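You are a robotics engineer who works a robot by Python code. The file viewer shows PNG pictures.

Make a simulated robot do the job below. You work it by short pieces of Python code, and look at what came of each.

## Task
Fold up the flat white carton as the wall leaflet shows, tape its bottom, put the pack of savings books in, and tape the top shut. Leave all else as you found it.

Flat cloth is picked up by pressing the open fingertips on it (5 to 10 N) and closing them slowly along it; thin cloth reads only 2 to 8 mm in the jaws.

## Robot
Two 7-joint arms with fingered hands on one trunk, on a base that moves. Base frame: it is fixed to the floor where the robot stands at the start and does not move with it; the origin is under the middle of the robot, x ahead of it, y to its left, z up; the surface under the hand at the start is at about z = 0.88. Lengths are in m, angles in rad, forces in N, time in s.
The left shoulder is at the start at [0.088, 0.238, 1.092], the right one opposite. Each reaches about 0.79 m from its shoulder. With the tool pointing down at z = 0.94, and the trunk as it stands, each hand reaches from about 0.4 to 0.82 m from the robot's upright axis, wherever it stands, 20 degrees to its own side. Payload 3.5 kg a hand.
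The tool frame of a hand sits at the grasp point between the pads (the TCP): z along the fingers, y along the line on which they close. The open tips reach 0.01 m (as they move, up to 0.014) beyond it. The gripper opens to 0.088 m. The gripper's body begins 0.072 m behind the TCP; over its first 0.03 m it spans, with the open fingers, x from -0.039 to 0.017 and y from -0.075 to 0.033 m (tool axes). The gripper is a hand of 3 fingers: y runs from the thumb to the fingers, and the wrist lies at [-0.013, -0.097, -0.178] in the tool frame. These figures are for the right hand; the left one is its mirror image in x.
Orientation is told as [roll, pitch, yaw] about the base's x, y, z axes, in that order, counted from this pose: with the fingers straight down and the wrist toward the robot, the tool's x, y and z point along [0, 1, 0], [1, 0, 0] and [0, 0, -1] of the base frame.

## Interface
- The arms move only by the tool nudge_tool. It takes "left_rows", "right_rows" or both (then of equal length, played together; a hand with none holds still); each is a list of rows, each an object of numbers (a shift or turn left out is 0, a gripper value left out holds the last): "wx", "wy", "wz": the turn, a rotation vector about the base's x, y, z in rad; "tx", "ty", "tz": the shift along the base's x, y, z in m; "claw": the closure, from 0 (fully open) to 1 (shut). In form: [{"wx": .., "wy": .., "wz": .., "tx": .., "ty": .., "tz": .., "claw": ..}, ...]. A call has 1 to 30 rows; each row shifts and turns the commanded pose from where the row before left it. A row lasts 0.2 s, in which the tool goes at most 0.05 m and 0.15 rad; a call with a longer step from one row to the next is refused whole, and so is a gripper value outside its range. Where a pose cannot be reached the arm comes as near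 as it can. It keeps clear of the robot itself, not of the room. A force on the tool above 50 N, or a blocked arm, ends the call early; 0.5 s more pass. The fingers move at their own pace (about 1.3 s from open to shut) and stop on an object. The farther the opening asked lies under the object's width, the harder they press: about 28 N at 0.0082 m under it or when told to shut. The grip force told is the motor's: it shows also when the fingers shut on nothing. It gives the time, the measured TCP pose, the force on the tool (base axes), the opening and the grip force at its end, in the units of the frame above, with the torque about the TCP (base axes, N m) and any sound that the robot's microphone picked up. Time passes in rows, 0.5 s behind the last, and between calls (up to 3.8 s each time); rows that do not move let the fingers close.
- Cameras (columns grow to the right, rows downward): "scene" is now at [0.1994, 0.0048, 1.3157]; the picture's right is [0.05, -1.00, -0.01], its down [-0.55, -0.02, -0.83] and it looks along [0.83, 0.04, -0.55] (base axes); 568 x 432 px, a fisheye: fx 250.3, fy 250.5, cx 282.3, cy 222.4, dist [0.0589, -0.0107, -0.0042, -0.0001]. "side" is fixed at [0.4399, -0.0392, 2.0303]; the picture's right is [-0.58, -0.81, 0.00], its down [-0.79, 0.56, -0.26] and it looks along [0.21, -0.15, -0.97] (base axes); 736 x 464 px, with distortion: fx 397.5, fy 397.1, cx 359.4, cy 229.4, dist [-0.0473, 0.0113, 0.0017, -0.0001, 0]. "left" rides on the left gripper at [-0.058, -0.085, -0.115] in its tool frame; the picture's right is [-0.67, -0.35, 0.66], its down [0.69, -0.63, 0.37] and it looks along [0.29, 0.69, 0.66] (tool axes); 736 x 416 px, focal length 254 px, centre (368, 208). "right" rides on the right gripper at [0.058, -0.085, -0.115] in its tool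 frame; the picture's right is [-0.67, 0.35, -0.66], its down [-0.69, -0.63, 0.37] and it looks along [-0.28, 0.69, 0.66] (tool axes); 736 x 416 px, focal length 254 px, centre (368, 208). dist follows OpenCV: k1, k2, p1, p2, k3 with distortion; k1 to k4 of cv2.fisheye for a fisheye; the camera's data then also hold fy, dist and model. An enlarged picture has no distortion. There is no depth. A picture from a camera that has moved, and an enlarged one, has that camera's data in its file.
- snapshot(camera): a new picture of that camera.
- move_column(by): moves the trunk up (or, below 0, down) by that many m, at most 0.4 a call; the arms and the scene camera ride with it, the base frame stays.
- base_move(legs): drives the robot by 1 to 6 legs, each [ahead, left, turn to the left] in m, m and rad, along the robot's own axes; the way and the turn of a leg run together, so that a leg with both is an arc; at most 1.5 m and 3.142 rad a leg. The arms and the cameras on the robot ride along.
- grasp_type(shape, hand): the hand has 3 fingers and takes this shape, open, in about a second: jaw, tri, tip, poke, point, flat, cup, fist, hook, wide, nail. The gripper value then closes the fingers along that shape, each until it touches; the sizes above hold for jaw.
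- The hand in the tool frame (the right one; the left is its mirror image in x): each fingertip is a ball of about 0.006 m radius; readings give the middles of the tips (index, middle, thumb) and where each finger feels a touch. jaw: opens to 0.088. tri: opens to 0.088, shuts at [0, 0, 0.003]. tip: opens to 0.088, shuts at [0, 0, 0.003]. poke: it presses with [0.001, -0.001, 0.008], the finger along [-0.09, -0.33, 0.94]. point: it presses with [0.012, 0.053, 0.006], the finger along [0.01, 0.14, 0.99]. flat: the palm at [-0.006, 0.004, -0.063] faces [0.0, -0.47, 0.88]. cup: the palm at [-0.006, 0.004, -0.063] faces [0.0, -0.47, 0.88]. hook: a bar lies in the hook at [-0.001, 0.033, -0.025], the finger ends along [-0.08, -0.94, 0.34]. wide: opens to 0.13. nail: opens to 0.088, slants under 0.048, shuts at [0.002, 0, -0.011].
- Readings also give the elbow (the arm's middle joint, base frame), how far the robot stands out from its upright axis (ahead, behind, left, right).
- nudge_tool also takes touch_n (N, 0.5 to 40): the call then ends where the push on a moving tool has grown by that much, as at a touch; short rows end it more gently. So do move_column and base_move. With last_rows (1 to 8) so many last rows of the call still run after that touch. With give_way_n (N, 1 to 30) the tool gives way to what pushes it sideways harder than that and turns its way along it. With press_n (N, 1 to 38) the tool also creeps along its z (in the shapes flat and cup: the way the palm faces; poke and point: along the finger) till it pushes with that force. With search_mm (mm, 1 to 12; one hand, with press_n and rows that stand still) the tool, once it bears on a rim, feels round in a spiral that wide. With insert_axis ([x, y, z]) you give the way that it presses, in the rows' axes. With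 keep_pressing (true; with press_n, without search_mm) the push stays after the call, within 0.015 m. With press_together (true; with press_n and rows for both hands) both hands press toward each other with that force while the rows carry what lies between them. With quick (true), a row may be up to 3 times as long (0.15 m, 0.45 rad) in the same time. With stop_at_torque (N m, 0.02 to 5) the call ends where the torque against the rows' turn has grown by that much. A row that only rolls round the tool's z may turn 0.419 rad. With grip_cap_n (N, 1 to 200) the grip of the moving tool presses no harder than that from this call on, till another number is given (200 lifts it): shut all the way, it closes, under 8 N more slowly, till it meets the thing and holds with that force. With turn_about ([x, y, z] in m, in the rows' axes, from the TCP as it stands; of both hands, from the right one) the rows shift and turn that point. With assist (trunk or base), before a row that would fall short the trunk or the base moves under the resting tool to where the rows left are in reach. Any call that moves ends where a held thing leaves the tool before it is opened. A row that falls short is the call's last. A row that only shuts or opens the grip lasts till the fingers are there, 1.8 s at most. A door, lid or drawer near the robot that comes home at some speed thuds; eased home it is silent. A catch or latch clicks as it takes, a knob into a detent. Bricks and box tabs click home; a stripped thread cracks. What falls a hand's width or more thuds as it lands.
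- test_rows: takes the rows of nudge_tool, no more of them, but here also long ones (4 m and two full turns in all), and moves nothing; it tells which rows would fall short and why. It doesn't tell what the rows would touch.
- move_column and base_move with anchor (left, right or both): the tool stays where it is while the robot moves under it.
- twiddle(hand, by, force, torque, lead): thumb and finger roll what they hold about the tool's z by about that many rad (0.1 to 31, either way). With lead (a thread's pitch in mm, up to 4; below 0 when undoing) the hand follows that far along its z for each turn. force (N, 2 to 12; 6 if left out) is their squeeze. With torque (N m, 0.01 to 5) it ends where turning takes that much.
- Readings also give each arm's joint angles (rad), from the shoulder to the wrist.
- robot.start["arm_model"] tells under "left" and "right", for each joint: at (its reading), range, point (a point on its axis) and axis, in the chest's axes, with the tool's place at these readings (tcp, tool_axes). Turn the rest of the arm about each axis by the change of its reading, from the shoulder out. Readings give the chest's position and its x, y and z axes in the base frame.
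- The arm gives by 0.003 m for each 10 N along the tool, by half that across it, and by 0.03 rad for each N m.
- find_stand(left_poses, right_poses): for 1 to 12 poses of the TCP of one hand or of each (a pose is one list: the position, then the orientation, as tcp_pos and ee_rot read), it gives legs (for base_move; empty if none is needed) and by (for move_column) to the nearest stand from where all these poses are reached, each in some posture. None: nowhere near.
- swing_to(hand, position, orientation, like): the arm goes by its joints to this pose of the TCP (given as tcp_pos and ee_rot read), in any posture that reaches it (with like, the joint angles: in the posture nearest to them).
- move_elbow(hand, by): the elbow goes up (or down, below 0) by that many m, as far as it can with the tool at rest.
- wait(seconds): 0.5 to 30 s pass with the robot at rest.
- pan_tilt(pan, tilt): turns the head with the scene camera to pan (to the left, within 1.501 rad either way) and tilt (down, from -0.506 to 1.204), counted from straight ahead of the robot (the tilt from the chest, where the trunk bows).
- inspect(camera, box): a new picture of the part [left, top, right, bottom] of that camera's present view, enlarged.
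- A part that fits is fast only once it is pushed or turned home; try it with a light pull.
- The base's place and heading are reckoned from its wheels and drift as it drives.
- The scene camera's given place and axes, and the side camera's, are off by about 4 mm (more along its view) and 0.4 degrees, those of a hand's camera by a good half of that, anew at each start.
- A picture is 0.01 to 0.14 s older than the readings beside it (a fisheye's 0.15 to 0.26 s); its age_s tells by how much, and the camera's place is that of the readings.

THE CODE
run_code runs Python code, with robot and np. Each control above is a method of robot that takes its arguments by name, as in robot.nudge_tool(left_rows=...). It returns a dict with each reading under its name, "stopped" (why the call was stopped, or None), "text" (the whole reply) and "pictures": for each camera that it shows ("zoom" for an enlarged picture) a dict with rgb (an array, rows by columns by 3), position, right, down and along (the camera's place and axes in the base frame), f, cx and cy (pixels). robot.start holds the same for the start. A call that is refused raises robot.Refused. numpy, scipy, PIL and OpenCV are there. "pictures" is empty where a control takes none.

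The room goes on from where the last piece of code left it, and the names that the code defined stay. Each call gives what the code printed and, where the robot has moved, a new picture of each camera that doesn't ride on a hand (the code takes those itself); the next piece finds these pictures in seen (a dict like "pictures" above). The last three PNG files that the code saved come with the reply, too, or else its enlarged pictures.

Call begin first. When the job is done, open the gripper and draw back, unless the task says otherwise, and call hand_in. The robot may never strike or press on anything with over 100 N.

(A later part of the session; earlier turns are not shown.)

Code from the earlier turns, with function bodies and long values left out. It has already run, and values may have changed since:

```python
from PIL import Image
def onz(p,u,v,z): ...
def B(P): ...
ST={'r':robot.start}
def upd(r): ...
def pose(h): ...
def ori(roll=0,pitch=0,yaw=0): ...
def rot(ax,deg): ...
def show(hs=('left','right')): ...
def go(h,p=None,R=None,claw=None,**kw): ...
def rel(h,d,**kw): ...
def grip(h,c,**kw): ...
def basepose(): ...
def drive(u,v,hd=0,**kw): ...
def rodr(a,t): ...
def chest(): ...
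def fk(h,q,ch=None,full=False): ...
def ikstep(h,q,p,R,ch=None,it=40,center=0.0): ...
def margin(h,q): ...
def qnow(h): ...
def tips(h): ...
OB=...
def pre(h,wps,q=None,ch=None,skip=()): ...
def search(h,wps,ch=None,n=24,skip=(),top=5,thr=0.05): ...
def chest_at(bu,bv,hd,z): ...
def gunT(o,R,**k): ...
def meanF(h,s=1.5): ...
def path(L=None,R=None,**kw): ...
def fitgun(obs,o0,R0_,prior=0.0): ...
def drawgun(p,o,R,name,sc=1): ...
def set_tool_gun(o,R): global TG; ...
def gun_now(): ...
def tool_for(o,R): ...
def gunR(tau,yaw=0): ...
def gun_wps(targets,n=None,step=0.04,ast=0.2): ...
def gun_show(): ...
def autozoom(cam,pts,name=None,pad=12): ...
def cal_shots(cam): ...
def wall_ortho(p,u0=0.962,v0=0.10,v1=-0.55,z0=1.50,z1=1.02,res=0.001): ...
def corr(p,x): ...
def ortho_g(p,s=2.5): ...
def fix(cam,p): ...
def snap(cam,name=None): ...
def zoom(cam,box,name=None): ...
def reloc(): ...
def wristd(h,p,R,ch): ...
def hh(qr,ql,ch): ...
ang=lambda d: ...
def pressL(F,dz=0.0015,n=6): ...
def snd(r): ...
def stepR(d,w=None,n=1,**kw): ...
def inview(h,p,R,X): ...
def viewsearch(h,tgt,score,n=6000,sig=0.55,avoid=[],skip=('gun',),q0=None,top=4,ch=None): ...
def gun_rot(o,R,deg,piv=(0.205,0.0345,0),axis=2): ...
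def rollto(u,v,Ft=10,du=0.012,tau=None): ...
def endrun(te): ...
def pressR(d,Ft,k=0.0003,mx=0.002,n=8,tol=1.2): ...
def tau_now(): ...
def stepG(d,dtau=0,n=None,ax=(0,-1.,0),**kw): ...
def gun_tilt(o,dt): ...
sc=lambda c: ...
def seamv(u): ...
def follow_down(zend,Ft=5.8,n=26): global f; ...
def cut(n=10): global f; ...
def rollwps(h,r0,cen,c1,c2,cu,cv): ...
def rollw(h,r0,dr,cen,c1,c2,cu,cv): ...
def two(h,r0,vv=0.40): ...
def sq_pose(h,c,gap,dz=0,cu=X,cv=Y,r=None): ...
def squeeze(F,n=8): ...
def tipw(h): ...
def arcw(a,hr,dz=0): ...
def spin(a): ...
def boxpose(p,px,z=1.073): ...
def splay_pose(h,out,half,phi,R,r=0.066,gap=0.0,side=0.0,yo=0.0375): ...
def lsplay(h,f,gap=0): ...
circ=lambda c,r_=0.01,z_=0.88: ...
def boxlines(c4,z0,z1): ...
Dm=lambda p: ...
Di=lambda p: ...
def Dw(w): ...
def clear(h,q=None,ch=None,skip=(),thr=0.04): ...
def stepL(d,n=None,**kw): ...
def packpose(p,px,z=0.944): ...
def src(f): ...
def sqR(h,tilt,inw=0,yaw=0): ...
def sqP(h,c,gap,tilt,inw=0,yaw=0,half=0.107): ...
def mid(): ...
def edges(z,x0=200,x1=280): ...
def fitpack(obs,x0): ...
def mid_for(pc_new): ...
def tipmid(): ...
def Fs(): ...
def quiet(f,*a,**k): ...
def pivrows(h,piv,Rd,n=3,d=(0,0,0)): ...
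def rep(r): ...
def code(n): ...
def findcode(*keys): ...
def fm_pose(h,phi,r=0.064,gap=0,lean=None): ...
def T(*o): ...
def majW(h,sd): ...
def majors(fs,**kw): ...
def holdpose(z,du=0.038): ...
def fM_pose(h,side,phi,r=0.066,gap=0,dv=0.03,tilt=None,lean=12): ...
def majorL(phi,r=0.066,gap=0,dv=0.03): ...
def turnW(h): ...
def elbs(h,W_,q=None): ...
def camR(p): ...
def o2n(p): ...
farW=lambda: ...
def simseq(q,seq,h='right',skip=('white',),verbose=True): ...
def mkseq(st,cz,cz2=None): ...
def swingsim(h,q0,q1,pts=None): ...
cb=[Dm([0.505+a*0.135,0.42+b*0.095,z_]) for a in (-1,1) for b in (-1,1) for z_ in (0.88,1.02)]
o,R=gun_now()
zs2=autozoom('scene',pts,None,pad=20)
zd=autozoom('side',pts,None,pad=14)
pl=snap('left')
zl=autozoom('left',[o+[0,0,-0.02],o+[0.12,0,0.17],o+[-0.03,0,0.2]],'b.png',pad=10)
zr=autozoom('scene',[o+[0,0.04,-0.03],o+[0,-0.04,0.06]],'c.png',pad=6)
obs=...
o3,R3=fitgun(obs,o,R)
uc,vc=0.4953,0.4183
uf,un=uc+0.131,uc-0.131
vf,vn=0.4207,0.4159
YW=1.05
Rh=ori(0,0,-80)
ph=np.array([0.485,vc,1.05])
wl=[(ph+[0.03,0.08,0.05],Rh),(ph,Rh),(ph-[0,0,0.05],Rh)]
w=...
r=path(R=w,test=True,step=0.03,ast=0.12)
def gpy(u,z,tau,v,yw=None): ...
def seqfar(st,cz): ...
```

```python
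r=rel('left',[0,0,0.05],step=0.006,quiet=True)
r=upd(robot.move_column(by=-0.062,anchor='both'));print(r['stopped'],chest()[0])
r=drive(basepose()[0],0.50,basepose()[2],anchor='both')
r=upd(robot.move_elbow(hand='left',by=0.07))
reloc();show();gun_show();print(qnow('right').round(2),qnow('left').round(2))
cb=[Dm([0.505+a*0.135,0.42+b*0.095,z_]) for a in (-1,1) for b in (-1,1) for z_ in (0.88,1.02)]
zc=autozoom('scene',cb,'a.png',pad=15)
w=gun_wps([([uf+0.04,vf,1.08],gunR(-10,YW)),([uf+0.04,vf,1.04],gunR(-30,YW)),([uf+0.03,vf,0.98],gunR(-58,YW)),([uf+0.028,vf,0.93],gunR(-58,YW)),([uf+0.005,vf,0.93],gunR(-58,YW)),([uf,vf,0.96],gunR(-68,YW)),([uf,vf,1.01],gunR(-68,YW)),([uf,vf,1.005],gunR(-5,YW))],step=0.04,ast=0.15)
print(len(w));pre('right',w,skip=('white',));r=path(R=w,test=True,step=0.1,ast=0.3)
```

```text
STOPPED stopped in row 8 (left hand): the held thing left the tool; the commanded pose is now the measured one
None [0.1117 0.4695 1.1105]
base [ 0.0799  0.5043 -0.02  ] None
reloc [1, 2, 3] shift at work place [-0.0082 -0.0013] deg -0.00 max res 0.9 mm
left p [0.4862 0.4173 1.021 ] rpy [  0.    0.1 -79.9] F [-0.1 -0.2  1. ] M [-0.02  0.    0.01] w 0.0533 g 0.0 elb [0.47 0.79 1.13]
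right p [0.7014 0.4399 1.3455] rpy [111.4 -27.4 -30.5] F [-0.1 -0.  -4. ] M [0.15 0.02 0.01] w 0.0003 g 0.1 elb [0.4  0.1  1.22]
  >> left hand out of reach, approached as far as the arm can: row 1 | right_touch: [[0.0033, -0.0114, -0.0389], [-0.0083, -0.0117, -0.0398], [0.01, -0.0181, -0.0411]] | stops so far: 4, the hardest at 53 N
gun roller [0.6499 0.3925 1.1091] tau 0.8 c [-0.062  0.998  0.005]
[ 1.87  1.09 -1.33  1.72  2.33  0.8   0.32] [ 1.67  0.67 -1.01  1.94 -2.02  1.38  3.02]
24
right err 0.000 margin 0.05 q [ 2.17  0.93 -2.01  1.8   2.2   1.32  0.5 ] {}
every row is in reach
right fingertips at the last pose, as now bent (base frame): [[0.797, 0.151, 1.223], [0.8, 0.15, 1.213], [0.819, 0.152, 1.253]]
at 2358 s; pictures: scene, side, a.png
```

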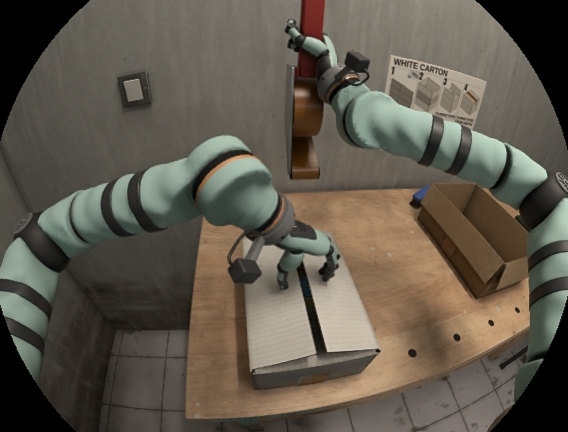

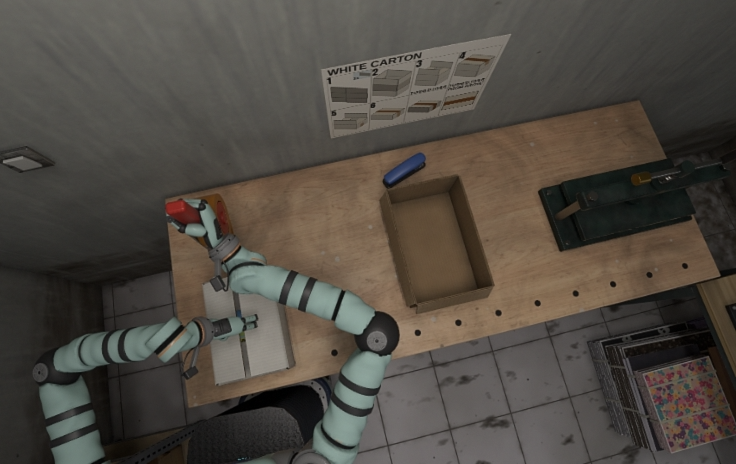

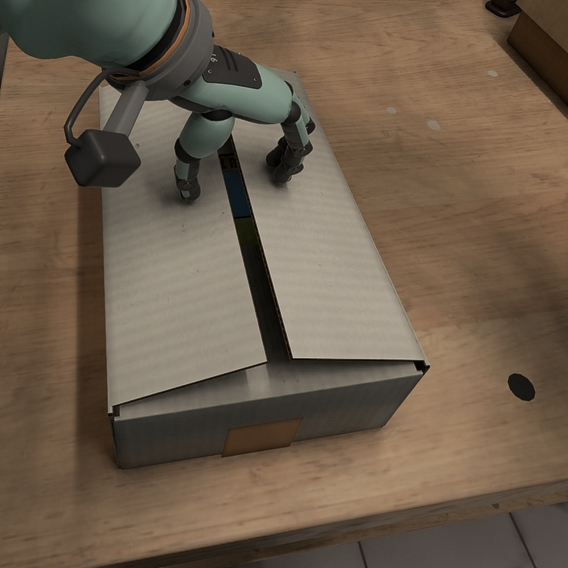

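```python
hc=np.array([B(onz(zc,*uv,0.984)) for uv in [(108,414),(100,84),(297,70),(429,367)]]);print(hc[[0,2,3]])
for yaw in (-100,-90,-80,-65):
    for pit in (0,-8):
        Rh=rot([0,1,0],pit)@ori(0,0,yaw);print(yaw,pit,end=' ');pre('left',[(np.array([0.49,vc,1.025]),Rh),(np.array([0.49,vc,0.995]),Rh)],skip=('white',))
search('left',[(np.array([0.49,vc,1.025]),ori(0,0,-80)),(np.array([0.49,vc,0.995]),ori(0,0,-80))],skip=('white',));
```

```text
[[0.3647 0.508  0.984 ]
 [0.6272 0.3276 0.984 ]
 [0.3672 0.323  0.984 ]]
-100 0 left err 0.000 margin 0.17 q [ 1.58  0.61 -1.    1.79 -1.84  1.4   2.49] {}
-100 -8 left err 0.000 margin 0.15 q [ 1.6   0.63 -1.02  1.89 -1.97  1.37  2.56] {}
-90 0 left err 0.000 margin 0.13 q [ 1.57  0.63 -0.99  1.86 -1.97  1.39  2.73] {}
-90 -8 left err 0.000 margin 0.10 q [ 1.58  0.64 -1.    1.95 -2.12  1.38  2.79] {}
-80 0 left err 0.000 margin 0.05 q [ 1.54  0.61 -0.95  1.93 -2.15  1.46  2.95] {}
-80 -8 left err 0.000 margin 0.08 q [ 1.46  0.56 -0.88  2.01 -2.4   1.59  2.91] {}
-65 0 left err 0.000 margin 0.05 q [ 1.33  0.4  -0.71  1.99 -2.71  1.94  2.95] {}
-65 -8 left err 0.002 margin 0.04 q [ 1.33  0.41 -0.75  2.07 -2.82  1.93  2.96] {}
left err 0.000 m 0.60 [ 1.33  0.31 -0.55  1.89  1.9  -2.08  0.83] elb [0.46 0.73 1.01] -> [ 1.25  0.3  -0.57  1.91  1.82 -2.04  0.78] {}
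left err 0.000 m 0.58 [ 2.33  0.77 -1.82  1.92  2.27 -0.58  0.16] elb [0.42 0.77 1.31] -> [ 2.28  0.75 -1.84  1.94  2.12 -0.53  0.23] {}
left err 0.000 m 0.37 [ 2.6   0.66 -2.15  1.91 -0.38  0.36  2.46] elb [0.38 0.73 1.36] -> [ 2.55  0.62 -2.17  1.93 -0.35  0.27  2.45] {}
left err 0.000 m 0.29 [ 1.4   0.42 -0.66  1.9  -2.45  1.88  2.71] elb [0.47 0.75 1.04] -> [ 1.34  0.42 -0.69  1.92 -2.48  1.83  2.72] {}
left err 0.000 m 0.17 [ 2.79  0.49 -2.4   1.9  -2.39 -0.42 -1.28] elb [0.34 0.68 1.39] -> [ 2.7   0.49 -2.37  1.92 -2.39 -0.32 -1.38] {}
at 2358 s; pictures: none, as the robot has not moved
```

```python
Rh=ori(0,0,-95)
r=path(L=[(np.array([0.488,vc,1.03]),Rh)],step=0.005,quiet=True)
r=go('left',[0.488,vc,0.998],step=0.004,touch_n=11,quiet=True)
pressL(17,n=8);print(np.array(tipw('left')).round(4),qnow('left').round(2))
for tg in (([uf+0.04,vf,1.08],gunR(-10,YW)),([uf+0.04,vf,1.04],gunR(-30,YW)),([uf+0.035,vf,1.01],gunR(-45,YW)),([uf+0.03,vf,0.98],gunR(-58,YW))):
    w=gun_wps([tg],step=0.015,ast=0.06);r=path(R=w,step=0.02,ast=0.07,quiet=True);gun_show();print(qnow('right').round(2),B(r['right_elbow']).round(2),clear('right',skip=('white',),thr=0.06),[l for l in r['text'].split('\n') if 'reach' in l])
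    if r['stopped']: break
F0R=meanF('right');print(F0R)
o,R=gun_now();pts=np.vstack(gunT(o,R))
zs2=autozoom('scene',pts,None,pad=20);drawgun(zs2,o,R,'b.png')
zd=autozoom('side',pts,None,pad=14);drawgun(zd,o,R,'c.png');print(o)
pl=snap('left');drawgun(pl,o,R,'a.png');prH=snap('right')
```

```text
left F [-0.1 -0.7 16.4] [0.4872 0.4187 0.9947]
[[0.4799 0.3876 0.9922]
 [0.4939 0.3853 0.9926]
 [0.4895 0.451  0.9914]] [ 1.6   0.64 -1.03  1.85 -1.88  1.35  2.65]
gun roller [0.6696 0.4236 1.0804] tau -9.8 c [-0.021  1.     0.002]
[ 1.9   0.92 -1.41  1.51  2.52  0.73  0.29] [0.43 0.14 1.21] {} []
gun roller [0.666  0.4197 1.0396] tau -30.2 c [-0.017  1.    -0.006]
[ 2.02  0.8  -1.74  1.26  2.86  0.48  0.52] [0.44 0.18 1.23] {} []
gun roller [0.6584 0.4195 1.0094] tau -44.8 c [-0.017  1.    -0.003]
[ 2.1   0.62 -2.12  1.04  2.86  0.26  1.08] [0.44 0.24 1.24] {} []
gun roller [0.6593 0.4231 0.9815] tau -58.2 c [-0.012  1.     0.003]
[ 1.97  0.47 -2.16  0.75  2.87 -0.07  1.37] [0.46 0.26 1.19] {} []
[ 0.0359  0.1229 -4.28  ]
[0.6591 0.4233 0.9818]
at 2381 s; pictures: scene, side, b.png, c.png, a.png
```

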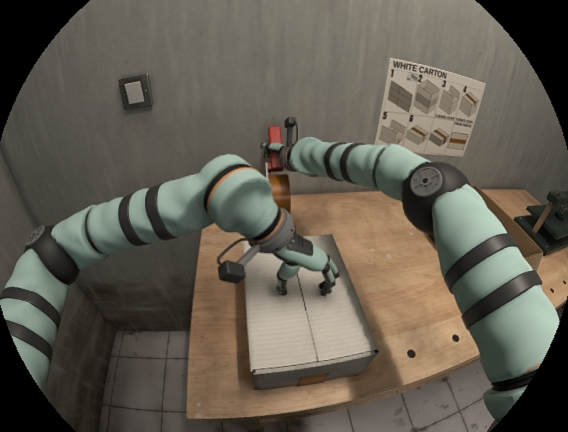

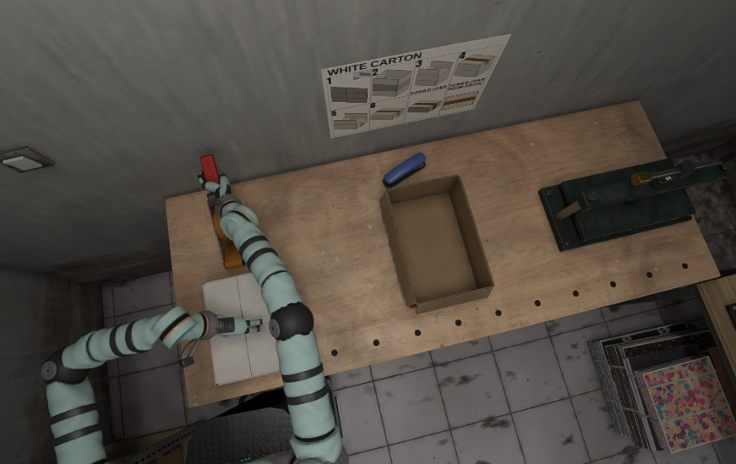

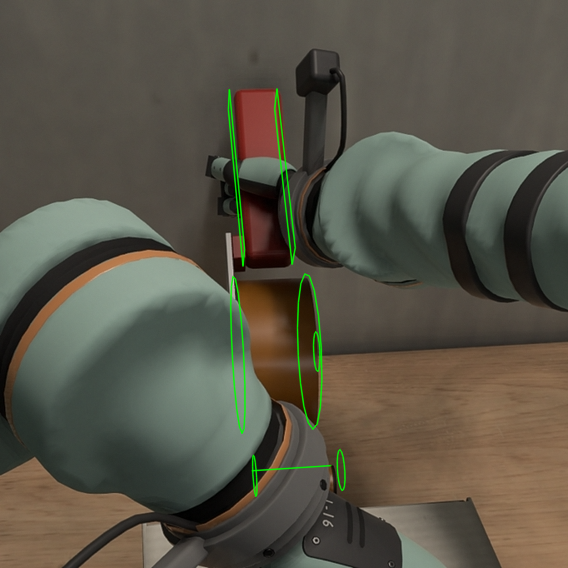

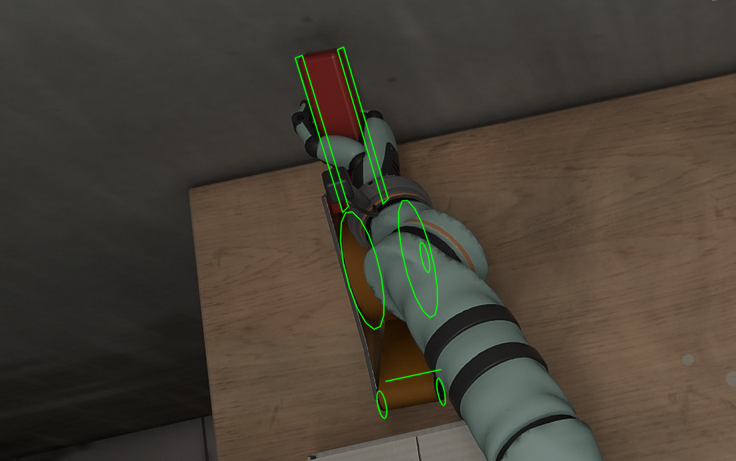

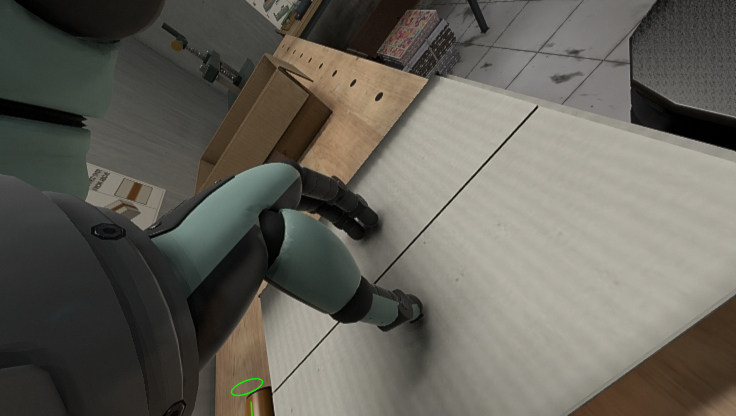

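```python
def selfmotion(h,q,ch=None,n=60,ds=0.06):
    p,R=fk(h,q,ch);out=[]
    for sg in (1,-1):
        qq=q.copy();prev=None
        for i in range(n):
            pp,RR,P,A=fk(h,qq,ch,True);J=np.vstack([np.cross(A,pp-P).T,0.3*A.T]);v=np.linalg.svd(J)[2][-1]
            v=v*sg*np.sign(v[2]) if prev is None else v*np.sign(v@prev);prev=v
            qq,e=ikstep(h,qq+v*ds,p,R,ch)
            if e>1e-3: break
            out.append((sg,i,qq.copy(),fk(h,qq,ch,True)[2][3],np.linalg.svd(J)[1][-1]))
    return out
sm=selfmotion('right',qnow('right'))
for x in sm[::5]: print(x[0],x[1],x[2].round(2),x[3].round(3),'%.3f'%x[4])
zl=zoom('left',[225,365,300,416],'a.png');zd2=zoom('side',[212,240,262,290],'b.png')
```

```text
1 0 [ 1.97  0.47 -2.16  0.75  2.82 -0.07  1.41] [0.46  0.265 1.185] 0.050
1 5 [ 1.96  0.47 -2.12  0.75  2.6  -0.08  1.6 ] [0.46  0.263 1.183] 0.041
1 10 [ 1.95  0.48 -2.08  0.75  2.37 -0.09  1.8 ] [0.46  0.261 1.181] 0.033
1 15 [ 1.93  0.49 -2.01  0.75  2.14 -0.11  1.98] [0.461 0.257 1.177] 0.025
1 20 [ 1.9   0.51 -1.91  0.75  1.92 -0.15  2.13] [0.462 0.252 1.17 ] 0.019
1 25 [ 1.84  0.52 -1.75  0.75  1.71 -0.22  2.23] [0.462 0.245 1.159] 0.017
1 30 [ 1.77  0.53 -1.53  0.75  1.54 -0.32  2.25] [0.463 0.238 1.142] 0.021
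1 35 [ 1.69  0.51 -1.3   0.75  1.41 -0.42  2.22] [0.463 0.236 1.123] 0.026
1 40 [ 1.61  0.48 -1.06  0.75  1.29 -0.52  2.17] [0.463 0.237 1.104] 0.033
1 45 [ 1.54  0.43 -0.83  0.74  1.17 -0.61  2.1 ] [0.461 0.244 1.085] 0.039
1 50 [ 1.49  0.36 -0.59  0.74  1.05 -0.7   2.02] [0.459 0.254 1.068] 0.044
1 55 [ 1.45  0.29 -0.36  0.74  0.93 -0.78  1.93] [0.456 0.269 1.055] 0.049
-1 0 [ 1.97  0.47 -2.15  0.75  2.82 -0.07  1.41] [0.46  0.265 1.185] 0.050
-1 5 [ 1.97  0.47 -2.15  0.75  2.82 -0.07  1.41] [0.46  0.265 1.185] 0.048
-1 10 [ 1.97  0.47 -2.15  0.75  2.82 -0.07  1.41] [0.46  0.265 1.185] 0.048
-1 15 [ 1.97  0.47 -2.15  0.75  2.82 -0.07  1.41] [0.46  0.265 1.185] 0.048
-1 20 [ 1.97  0.47 -2.15  0.75  2.82 -0.07  1.41] [0.46  0.265 1.185] 0.048
-1 25 [ 1.97  0.47 -2.15  0.75  2.82 -0.07  1.41] [0.46  0.265 1.185] 0.048
-1 30 [ 1.97  0.47 -2.15  0.75  2.82 -0.07  1.41] [0.46  0.265 1.185] 0.048
-1 35 [ 1.97  0.47 -2.15  0.75  2.82 -0.07  1.41] [0.46  0.265 1.185] 0.048
-1 40 [ 1.97  0.47 -2.15  0.75  2.82 -0.07  1.41] [0.46  0.265 1.185] 0.048
-1 45 [ 1.97  0.47 -2.15  0.75  2.82 -0.07  1.41] [0.46  0.265 1.185] 0.048
-1 50 [ 1.97  0.47 -2.15  0.75  2.82 -0.07  1.41] [0.46  0.265 1.185] 0.048
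-1 55 [ 1.97  0.47 -2.15  0.75  2.82 -0.07  1.41] [0.46  0.265 1.185] 0.048
at 2381 s; pictures: a.png, b.png
```

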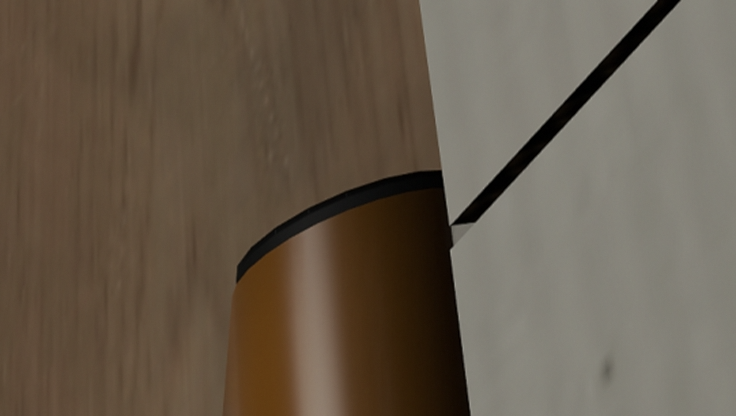

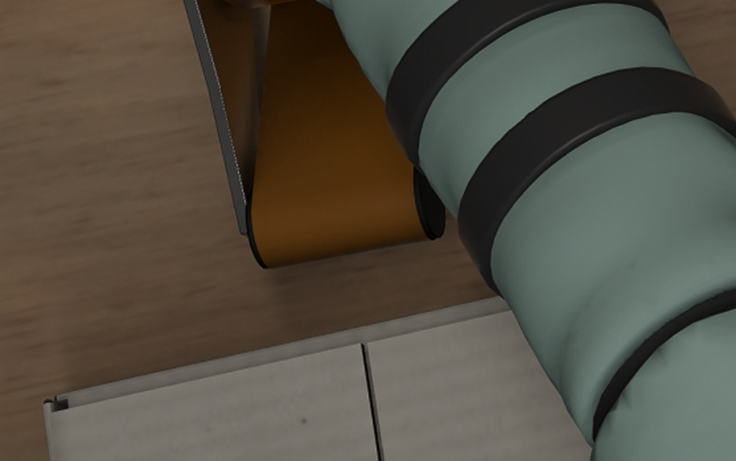

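```python
obs=[(zd2,'roller_top',(429,203),2),(zd2,'roller_bot',(262,232),2),(zl,'roller_top',(378,250),1),(zs2,'hend',(256,93)),(zd,'hend',(321,54)),(zs2,'plate_lead',(229,236)),(zd,'plate_lead',(324,197)),(zs2,'hub',(318,352),0.5)]
o3,R3=fitgun(obs,o,R,prior=0.1);print(o3,o);print(R3.round(3))
print('seam far',B(onz(zd2,363,344,0.986)),B(onz(zl,462,224,0.986)),'corner',B(onz(zd2,44,401,0.984)),'edge',B(onz(zd2,480,299,0.982)))
drawgun(zs2,o3,R3,'b.png');drawgun(zd2,o3,R3,'c.png');drawgun(zl,o3,R3,'a.png')
```

```text
resid mm [1.1 0.9 0.2 1.3 0.8 3.8 0.6 1. ]
[0.6679 0.4286 0.9616] [0.6591 0.4233 0.9818]
[[ 0.797  0.601  0.065]
 [-0.011 -0.094  0.995]
 [ 0.604 -0.794 -0.069]]
seam far [0.6243 0.4219 0.986 ] [0.617  0.4239 0.986 ] corner [0.6274 0.5146 0.984 ] edge [0.6311 0.388  0.982 ]
at 2381 s; pictures: b.png, c.png, a.png
```

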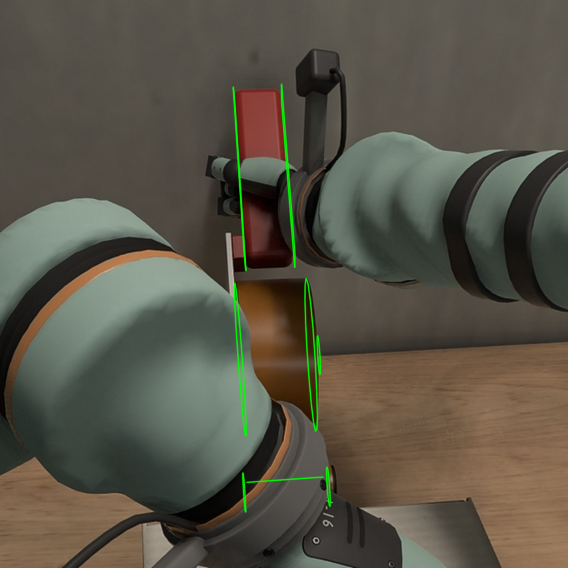

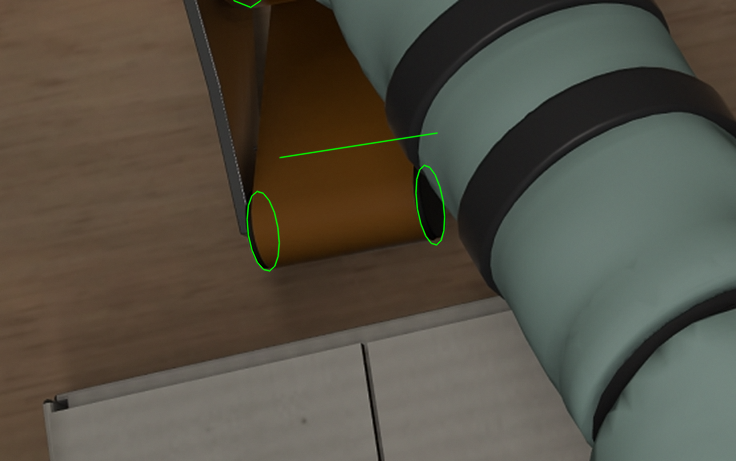

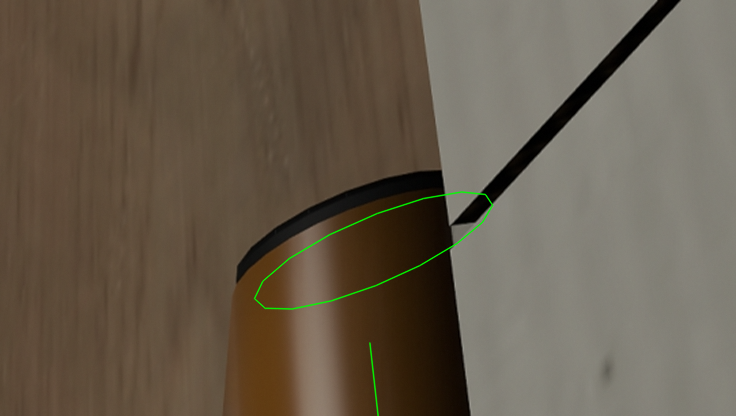

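```python
R3b=rodr(R3[:,0],np.radians(2.0))@R3
if abs(R3b[2,2])>abs(R3[2,2]): R3b=rodr(R3[:,0],np.radians(-2.0))@R3
print(R3b[:,2]);set_tool_gun(o3,R3b);vf=0.4215
w=gun_wps([([uf+0.028,vf,0.955],gunR(-58,YW))],step=0.005,ast=0.03)
r=path(R=w,test=True);r=path(R=w,step=0.01,ast=0.04,touch_n=3);gun_show();print(qnow('right').round(2))
F0R=meanF('right');print(F0R)
for i in range(10):
    f=stepG([0,0,-0.004 if gun_now()[0][2]>0.94 else -0.002])
    if f[2]>0.8 or gun_now()[0][2]<0.924: break
o,R=gun_now();zd2=zoom('side',[212,240,262,290]);drawgun(zd2,o,R,'c.png')
zs2=autozoom('scene',np.vstack(gunT(o,R)),None,pad=20);drawgun(zs2,o,R,'b.png')
```

```text
[ 0.0445  0.9982 -0.0411]
gun in tool [-0.1772 -0.1146 -0.1235] 
 [[ 0.883 -0.463 -0.074]
 [ 0.389  0.812 -0.434]
 [ 0.261  0.355  0.898]]
every row is in reach
right fingertips at the last pose, as now bent (base frame): [[0.962, 0.083, 1.048], [0.955, 0.086, 1.038], [0.998, 0.079, 1.045]]
right p [0.8784 0.4726 1.0321] rpy [ 79.4  28.9 -28.4] F [-0.5  0.6 -4.2] M [ 0.25 -0.36  0.03] w 0.0003 g 0.1 elb [0.46 0.25 1.16]
  >> left_touch: [-, [0.0066, 0.0319, 0.0097], [-0.003, -0.0364, 0.0094]] | right_touch: [[0.0024, -0.0119, -0.0393], [-0.0075, -0.012, -0.0398], [0.0099, -0.017, -0.0414]] | right joints allow a turn about the tool's z of: [0.349, -0.524] | stops so far: 4, the hardest at 53 N
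gun roller [0.6525 0.4196 0.9548] tau -58.0 c [-0.023  1.     0.002]
[ 1.88  0.51 -1.94  0.73  2.7  -0.21  1.44]
[-0.0315 -0.0022 -4.12  ]
[0.6533 0.4198 0.9508] tau -58 F [ 0.2  0.2 -0.1] M [ 0.19 -0.35 -0.03] L [ 0.  -1.4 16.7] [] 
[0.6537 0.4205 0.9457] tau -58 F [-0.2 -0.4 -0.1] M [ 0.24 -0.38 -0.01] L [ 1.1 -0.5 15.3] [] 
[0.6536 0.4191 0.9433] tau -58 F [ 0.   0.2 -0.1] M [ 0.17 -0.38 -0.02] L [ 0.1 -1.7 15.6] [] 
[0.6534 0.4208 0.9389] tau -58 F [0.2 0.1 0.1] M [ 0.22 -0.41 -0.01] L [ 1.3 -1.9 15.6] [] 
[0.6547 0.4218 0.9367] tau -58 F [ 0.1 -0.3  0.2] M [ 0.19 -0.4   0.02] L [-0.1 -0.  14.2] [] 
[0.6544 0.4207 0.9355] tau -58 F [0.2 0.1 0.2] M [ 0.23 -0.42  0.  ] L [-0.6 -0.  15.5] [] 
[0.6538 0.4205 0.9322] tau -58 F [ 0.1 -0.   0. ] M [ 0.2  -0.4   0.02] L [ 0.5  0.3 15.2] [] 
[0.6524 0.421  0.9299] tau -58 F [ 0.5  0.4 -0.2] M [ 0.21 -0.38  0.01] L [ 0.2 -0.  16.5] [] 
[0.6521 0.4207 0.9279] tau -58 F [ 0.4 -0.1  0.2] M [ 0.2  -0.4   0.04] L [-0.6 -1.  15.5] [] 
[0.6526 0.4203 0.9291] tau -59 F [0.6 0.7 2.9] M [ 0.06 -0.23  0.  ] L [ 0.6 -0.5 15.6] []
at 2395 s; pictures: scene, side, c.png, b.png
```

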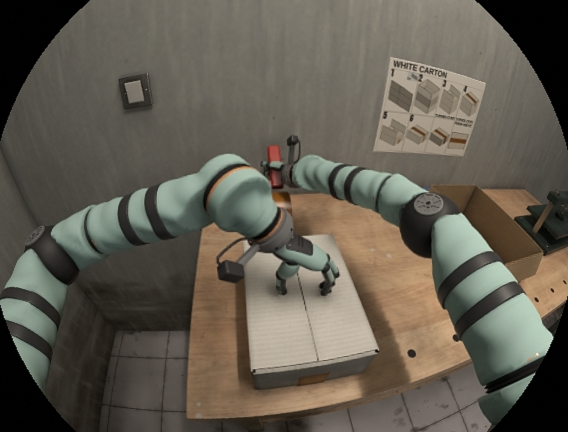

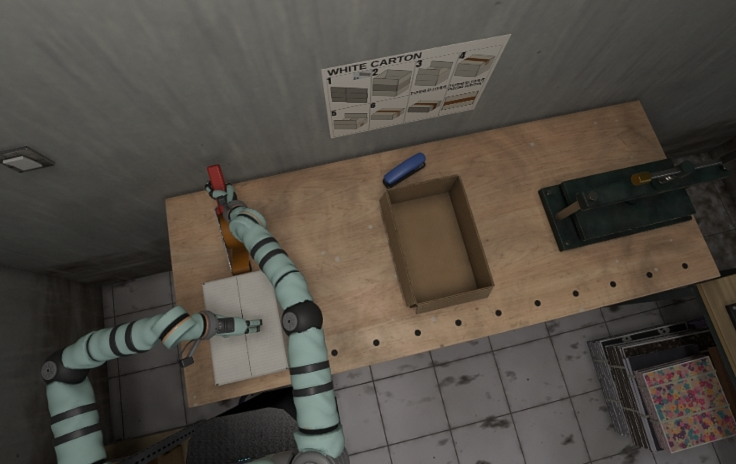

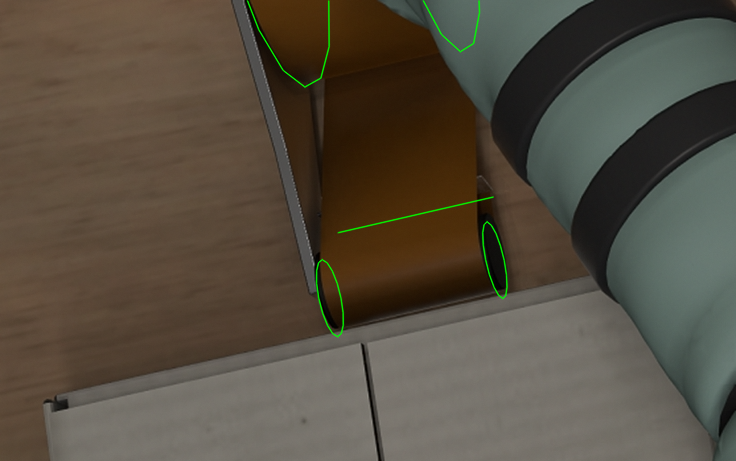

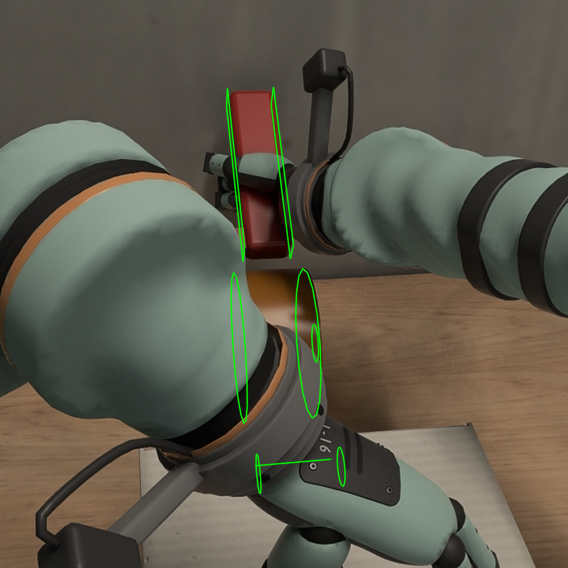

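```python
f=stepG([0,0.001,0.002])
heard=[]
for i in range(18):
    f=stepG([-0.003 if (f[0]<1 and gun_now()[0][0]>uf+0.016) else -0.001,0,0]);heard+=snd(ST['r'])
    if f[0]>5.6 or (heard and f[0]>4.5): break
print(heard,qnow('right').round(2))
o,R=gun_now();zd2=zoom('side',[212,240,262,290]);drawgun(zd2,o,R,'c.png')
prH2=snap('right');Image.fromarray(np.vstack([prH['rgb'][:260,200:560],prH2['rgb'][:260,200:560]])).save('a.png')
```

```text
[0.6533 0.4206 0.9286] tau -58 F [0.4 0.3 0.8] M [ 0.12 -0.35  0.01] L [ 0.2 -0.5 15.8] [] 
[0.6495 0.4204 0.9292] tau -58 F [0.2 0.1 1. ] M [ 0.15 -0.28 -0.02] L [-0.5 -0.9 16.3] [] 
[0.6482 0.4203 0.9297] tau -58 F [-0.5  0.   1.2] M [ 0.12 -0.26  0.  ] L [ 0.  -0.9 16.4] [] 
[0.6439 0.4197 0.9299] tau -58 F [ 0.  -0.   1.2] M [ 0.06 -0.29  0.02] L [ 0.7 -0.9 14.8] [] 
[0.6406 0.4194 0.9302] tau -58 F [0.5 0.1 1.6] M [ 0.08 -0.25  0.03] L [-0.1 -0.9 15.5] [] 
[0.6398 0.4216 0.9298] tau -58 F [ 2.4 -0.3  2.4] M [-0.   -0.31  0.15] L [ 0.4 -0.9 16.6] [] 
[0.6394 0.4193 0.9303] tau -58 F [3.5 0.1 2.6] M [ 0.04 -0.35  0.07] L [-0.6 -0.  16.4] ['heard: rip'] 
[0.6387 0.4199 0.9321] tau -58 F [6.9 0.4 5.6] M [-0.08 -0.23  0.21] L [-0.3 -0.4 16.6] [] 
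['heard: rip'] [ 1.86  0.55 -1.96  0.86  2.48 -0.1   1.6 ]
at 2404 s; pictures: scene, side, c.png, a.png
```

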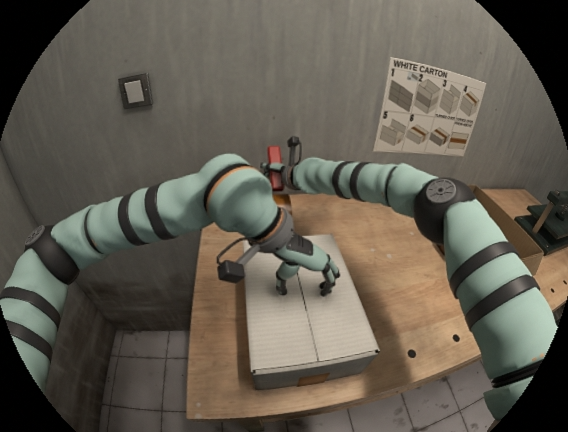

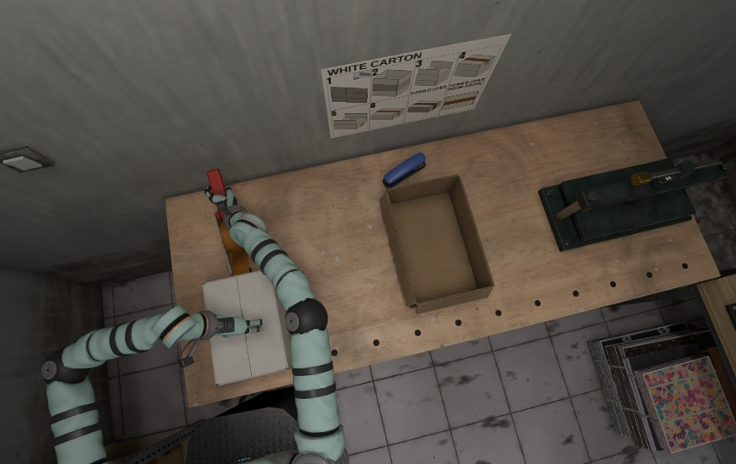

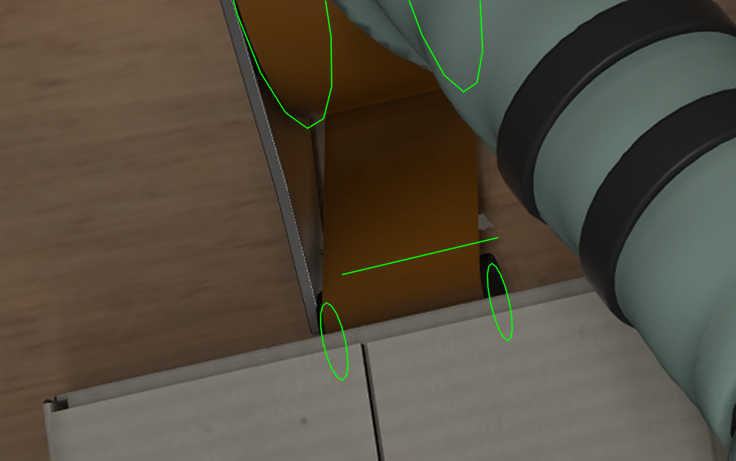

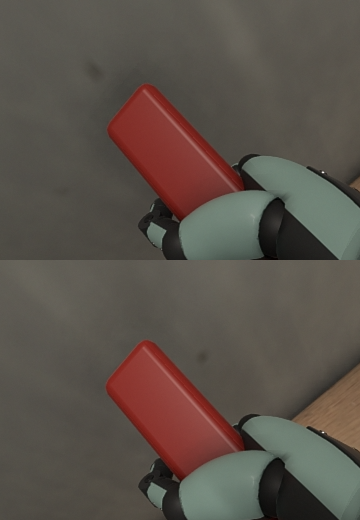

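```python
for i in range(14):
    du=float(np.clip((f[0]-5.0)*0.0005,-0.0015,0.001))
    f=stepG([du,0.0002 if gun_now()[0][1]<vf else 0,0.0035],-0.8 if (f[2]<1.5 and tau_now()>-64) else 0)
    if f[0]<2.0 or f[0]>10 or gun_now()[0][2]>0.975 or ST['r']['stopped']: break
o,R=gun_now();zd2=zoom('side',[212,240,262,290]);drawgun(zd2,o,R,'c.png');print(qnow('right').round(2))
prH2=snap('right');Image.fromarray(np.vstack([prH['rgb'][:260,200:560],prH2['rgb'][:260,200:560]])).save('a.png')
```

```text
[0.639  0.4226 0.9331] tau -58 F [ 0.8  0.1 -0.1] M [ 0.18 -0.47 -0.03] L [ 0.6 -0.8 16.8] [] 
[ 1.87  0.55 -1.96  0.86  2.48 -0.09  1.61]
at 2405 s; pictures: scene, side, c.png, a.png
```

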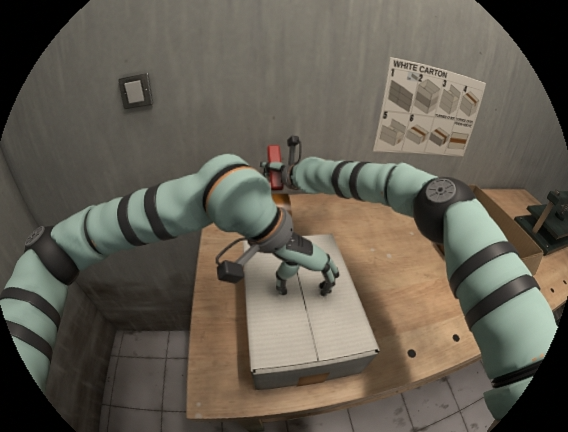

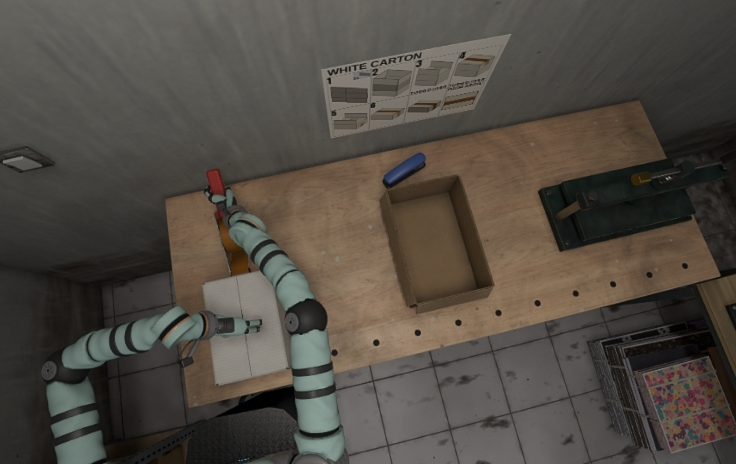

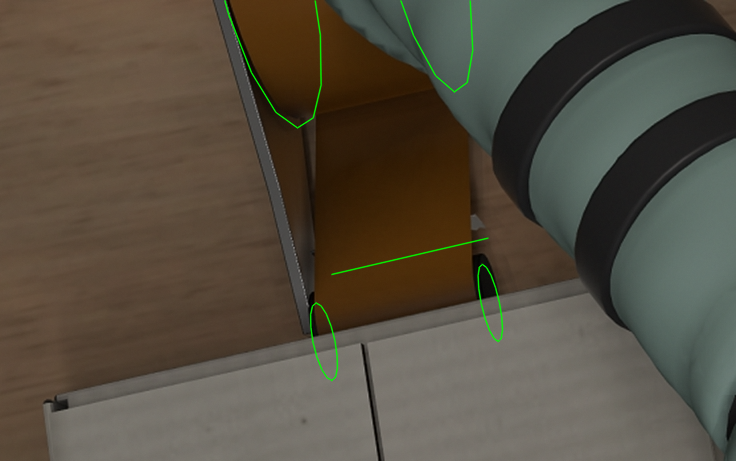

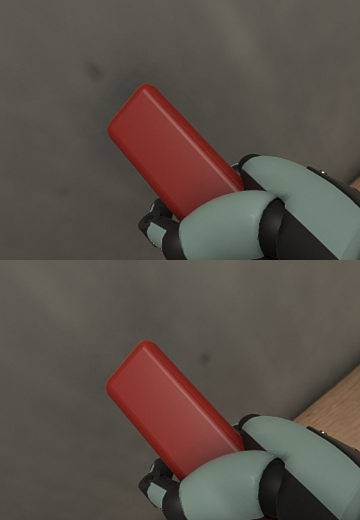

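```python
UW=0.640
def real_far():
    o=gun_now()[0];t=tau_now();sl=np.degrees((UW-o[0])/(0.22*np.cos(np.radians(t+3))))
    return o[2]-(UW-o[0])*np.tan(np.radians(-t-max(sl,0)/2)),t+sl,sl
def climb(zend,n=24):
    global f
    for i in range(n):
        zr,tr,sl=real_far()
        if f[0]<3.8: d=[-0.0012 if f[0]>1.5 else -0.002,0,0];dt=0
        else: d=[float(np.clip((f[0]-5.0)*0.0005,-0.001,0.001))-(0.0006 if f[2]>1.5 else 0),0,0.0025];dt=-0.7 if tr>-56 and f[2]<2 else 0
        d[1]=float(np.clip((vf-gun_now()[0][1])*0.3,-0.0005,0.0005))
        f=stepG(d,dt);print('     real z %.4f tau %.1f slip %.1f'%real_far())
        if f[0]>10 or real_far()[0]>zend or ST['r']['stopped']: break
climb(0.975,20)
o,R=gun_now();zd2=zoom('side',[212,240,262,290]);drawgun(zd2,o,R,'c.png');print(qnow('right').round(2))
prH2=snap('right');Image.fromarray(np.vstack([prH['rgb'][:260,200:560],prH2['rgb'][:260,200:560]])).save('a.png')
```

```text
[0.6384 0.4208 0.933 ] tau -58 F [2.  0.1 0.4] M [ 0.21 -0.52  0.06] L [-0.2 -0.4 16.1] [] 
     real z 0.9304 tau -57.3 slip 0.7
[0.6362 0.4218 0.9329] tau -58 F [ 3.2 -0.1  0.6] M [ 0.13 -0.56  0.15] L [-1.  -0.8 15.1] [] 
     real z 0.9270 tau -56.2 slip 1.7
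[0.6362 0.4193 0.9324] tau -58 F [3.2 0.  0.9] M [ 0.15 -0.57  0.13] L [-0.  -0.4 16.3] [] 
     real z 0.9265 tau -56.0 slip 1.7
[0.6342 0.4202 0.9332] tau -58 F [ 5.8 -0.1  2.8] M [ 0.02 -0.49  0.2 ] L [-0.8 -0.5 15.7] [] 
     real z 0.9245 tau -55.1 slip 2.6
[0.6349 0.4208 0.9348] tau -58 F [3.  0.  0.1] M [ 0.16 -0.6   0.15] L [-0.4 -1.6 16.1] [] 
     real z 0.9271 tau -55.4 slip 2.3
[0.6329 0.4215 0.935 ] tau -58 F [ 4.9 -0.5  1.7] M [ 0.14 -0.59  0.2 ] L [-0.5 -1.2 15.6] ['heard: rip'] 
     real z 0.9245 tau -54.5 slip 3.2
[0.6328 0.4221 0.9371] tau -58 F [ 3.3 -0.3 -0.3] M [ 0.2  -0.64  0.19] L [ 0.1 -0.2 15.7] [] 
     real z 0.9261 tau -54.9 slip 3.3
[0.6315 0.4204 0.9356] tau -58 F [ 5.2 -0.1  1.1] M [ 0.12 -0.64  0.2 ] L [-1.6 -1.5 16.3] ['heard: rip'] 
     real z 0.9229 tau -54.1 slip 3.9
[0.6323 0.4202 0.9389] tau -59 F [ 3.7 -0.   1. ] M [ 0.16 -0.7   0.24] L [-0.8 -0.2 16.5] ['heard: rip'] 
     real z 0.9269 tau -55.3 slip 3.6
[0.6316 0.4205 0.9402] tau -59 F [ 5.6 -0.2  1.2] M [ 0.09 -0.7   0.25] L [-0.8  0.5 15.4] [] 
     real z 0.9273 tau -55.0 slip 3.9
[0.631  0.421  0.9418] tau -60 F [ 4.2 -0.1  0.7] M [ 0.21 -0.64  0.19] L [-0.6 -0.8 16.1] ['heard: rip'] 
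     real z 0.9277 tau -55.3 slip 4.3
[0.6311 0.4226 0.943 ] tau -60 F [ 4.2 -0.2  0.2] M [ 0.15 -0.73  0.22] L [-1.4 -1.6 16.6] [] 
     real z 0.9286 tau -56.0 slip 4.3
[0.6311 0.4207 0.9462] tau -61 F [ 3.4  0.1 -0.5] M [ 0.2  -0.73  0.22] L [-1.1 -0.4 15.2] [] 
     real z 0.9315 tau -56.5 slip 4.4
[0.6309 0.421  0.9464] tau -61 F [ 4.7 -0.3  0.3] M [ 0.14 -0.78  0.25] L [-1.  -0.8 16.3] [] 
     real z 0.9315 tau -56.4 slip 4.5
[0.6288 0.4204 0.9476] tau -61 F [ 4.9 -0.3  0.3] M [ 0.14 -0.78  0.35] L [-0.5  0.2 14.5] [] 
     real z 0.9295 tau -55.5 slip 5.5
[0.6285 0.4232 0.9498] tau -62 F [ 3.7 -0.2 -0.4] M [ 0.18 -0.82  0.24] L [-0.9 -0.  15.8] [] 
     real z 0.9309 tau -55.8 slip 5.7
[0.6281 0.4208 0.9515] tau -62 F [ 5.8 -0.2  0.3] M [ 0.15 -0.79  0.32] L [-0.1 -0.4 17.1] [] 
     real z 0.9318 tau -55.7 slip 6.0
[0.6284 0.4218 0.9534] tau -62 F [ 4.8 -0.2 -0.1] M [ 0.21 -0.8   0.28] L [-1.4 -0.5 15.9] [] 
     real z 0.9339 tau -56.3 slip 5.9
[0.6289 0.4225 0.9553] tau -62 F [ 3.9 -0.  -0.5] M [ 0.21 -0.85  0.28] L [-1.3 -1.  16.4] [] 
     real z 0.9365 tau -56.6 slip 5.6
[0.629  0.4223 0.958 ] tau -62 F [5.1 0.3 0.4] M [ 0.18 -0.69  0.17] L [-1.3 -0.4 16.2] [] 
     real z 0.9393 tau -56.7 slip 5.6
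[ 1.88  0.57 -1.92  0.88  2.35 -0.21  1.81]
at 2426 s; pictures: scene, side, c.png, a.png
```

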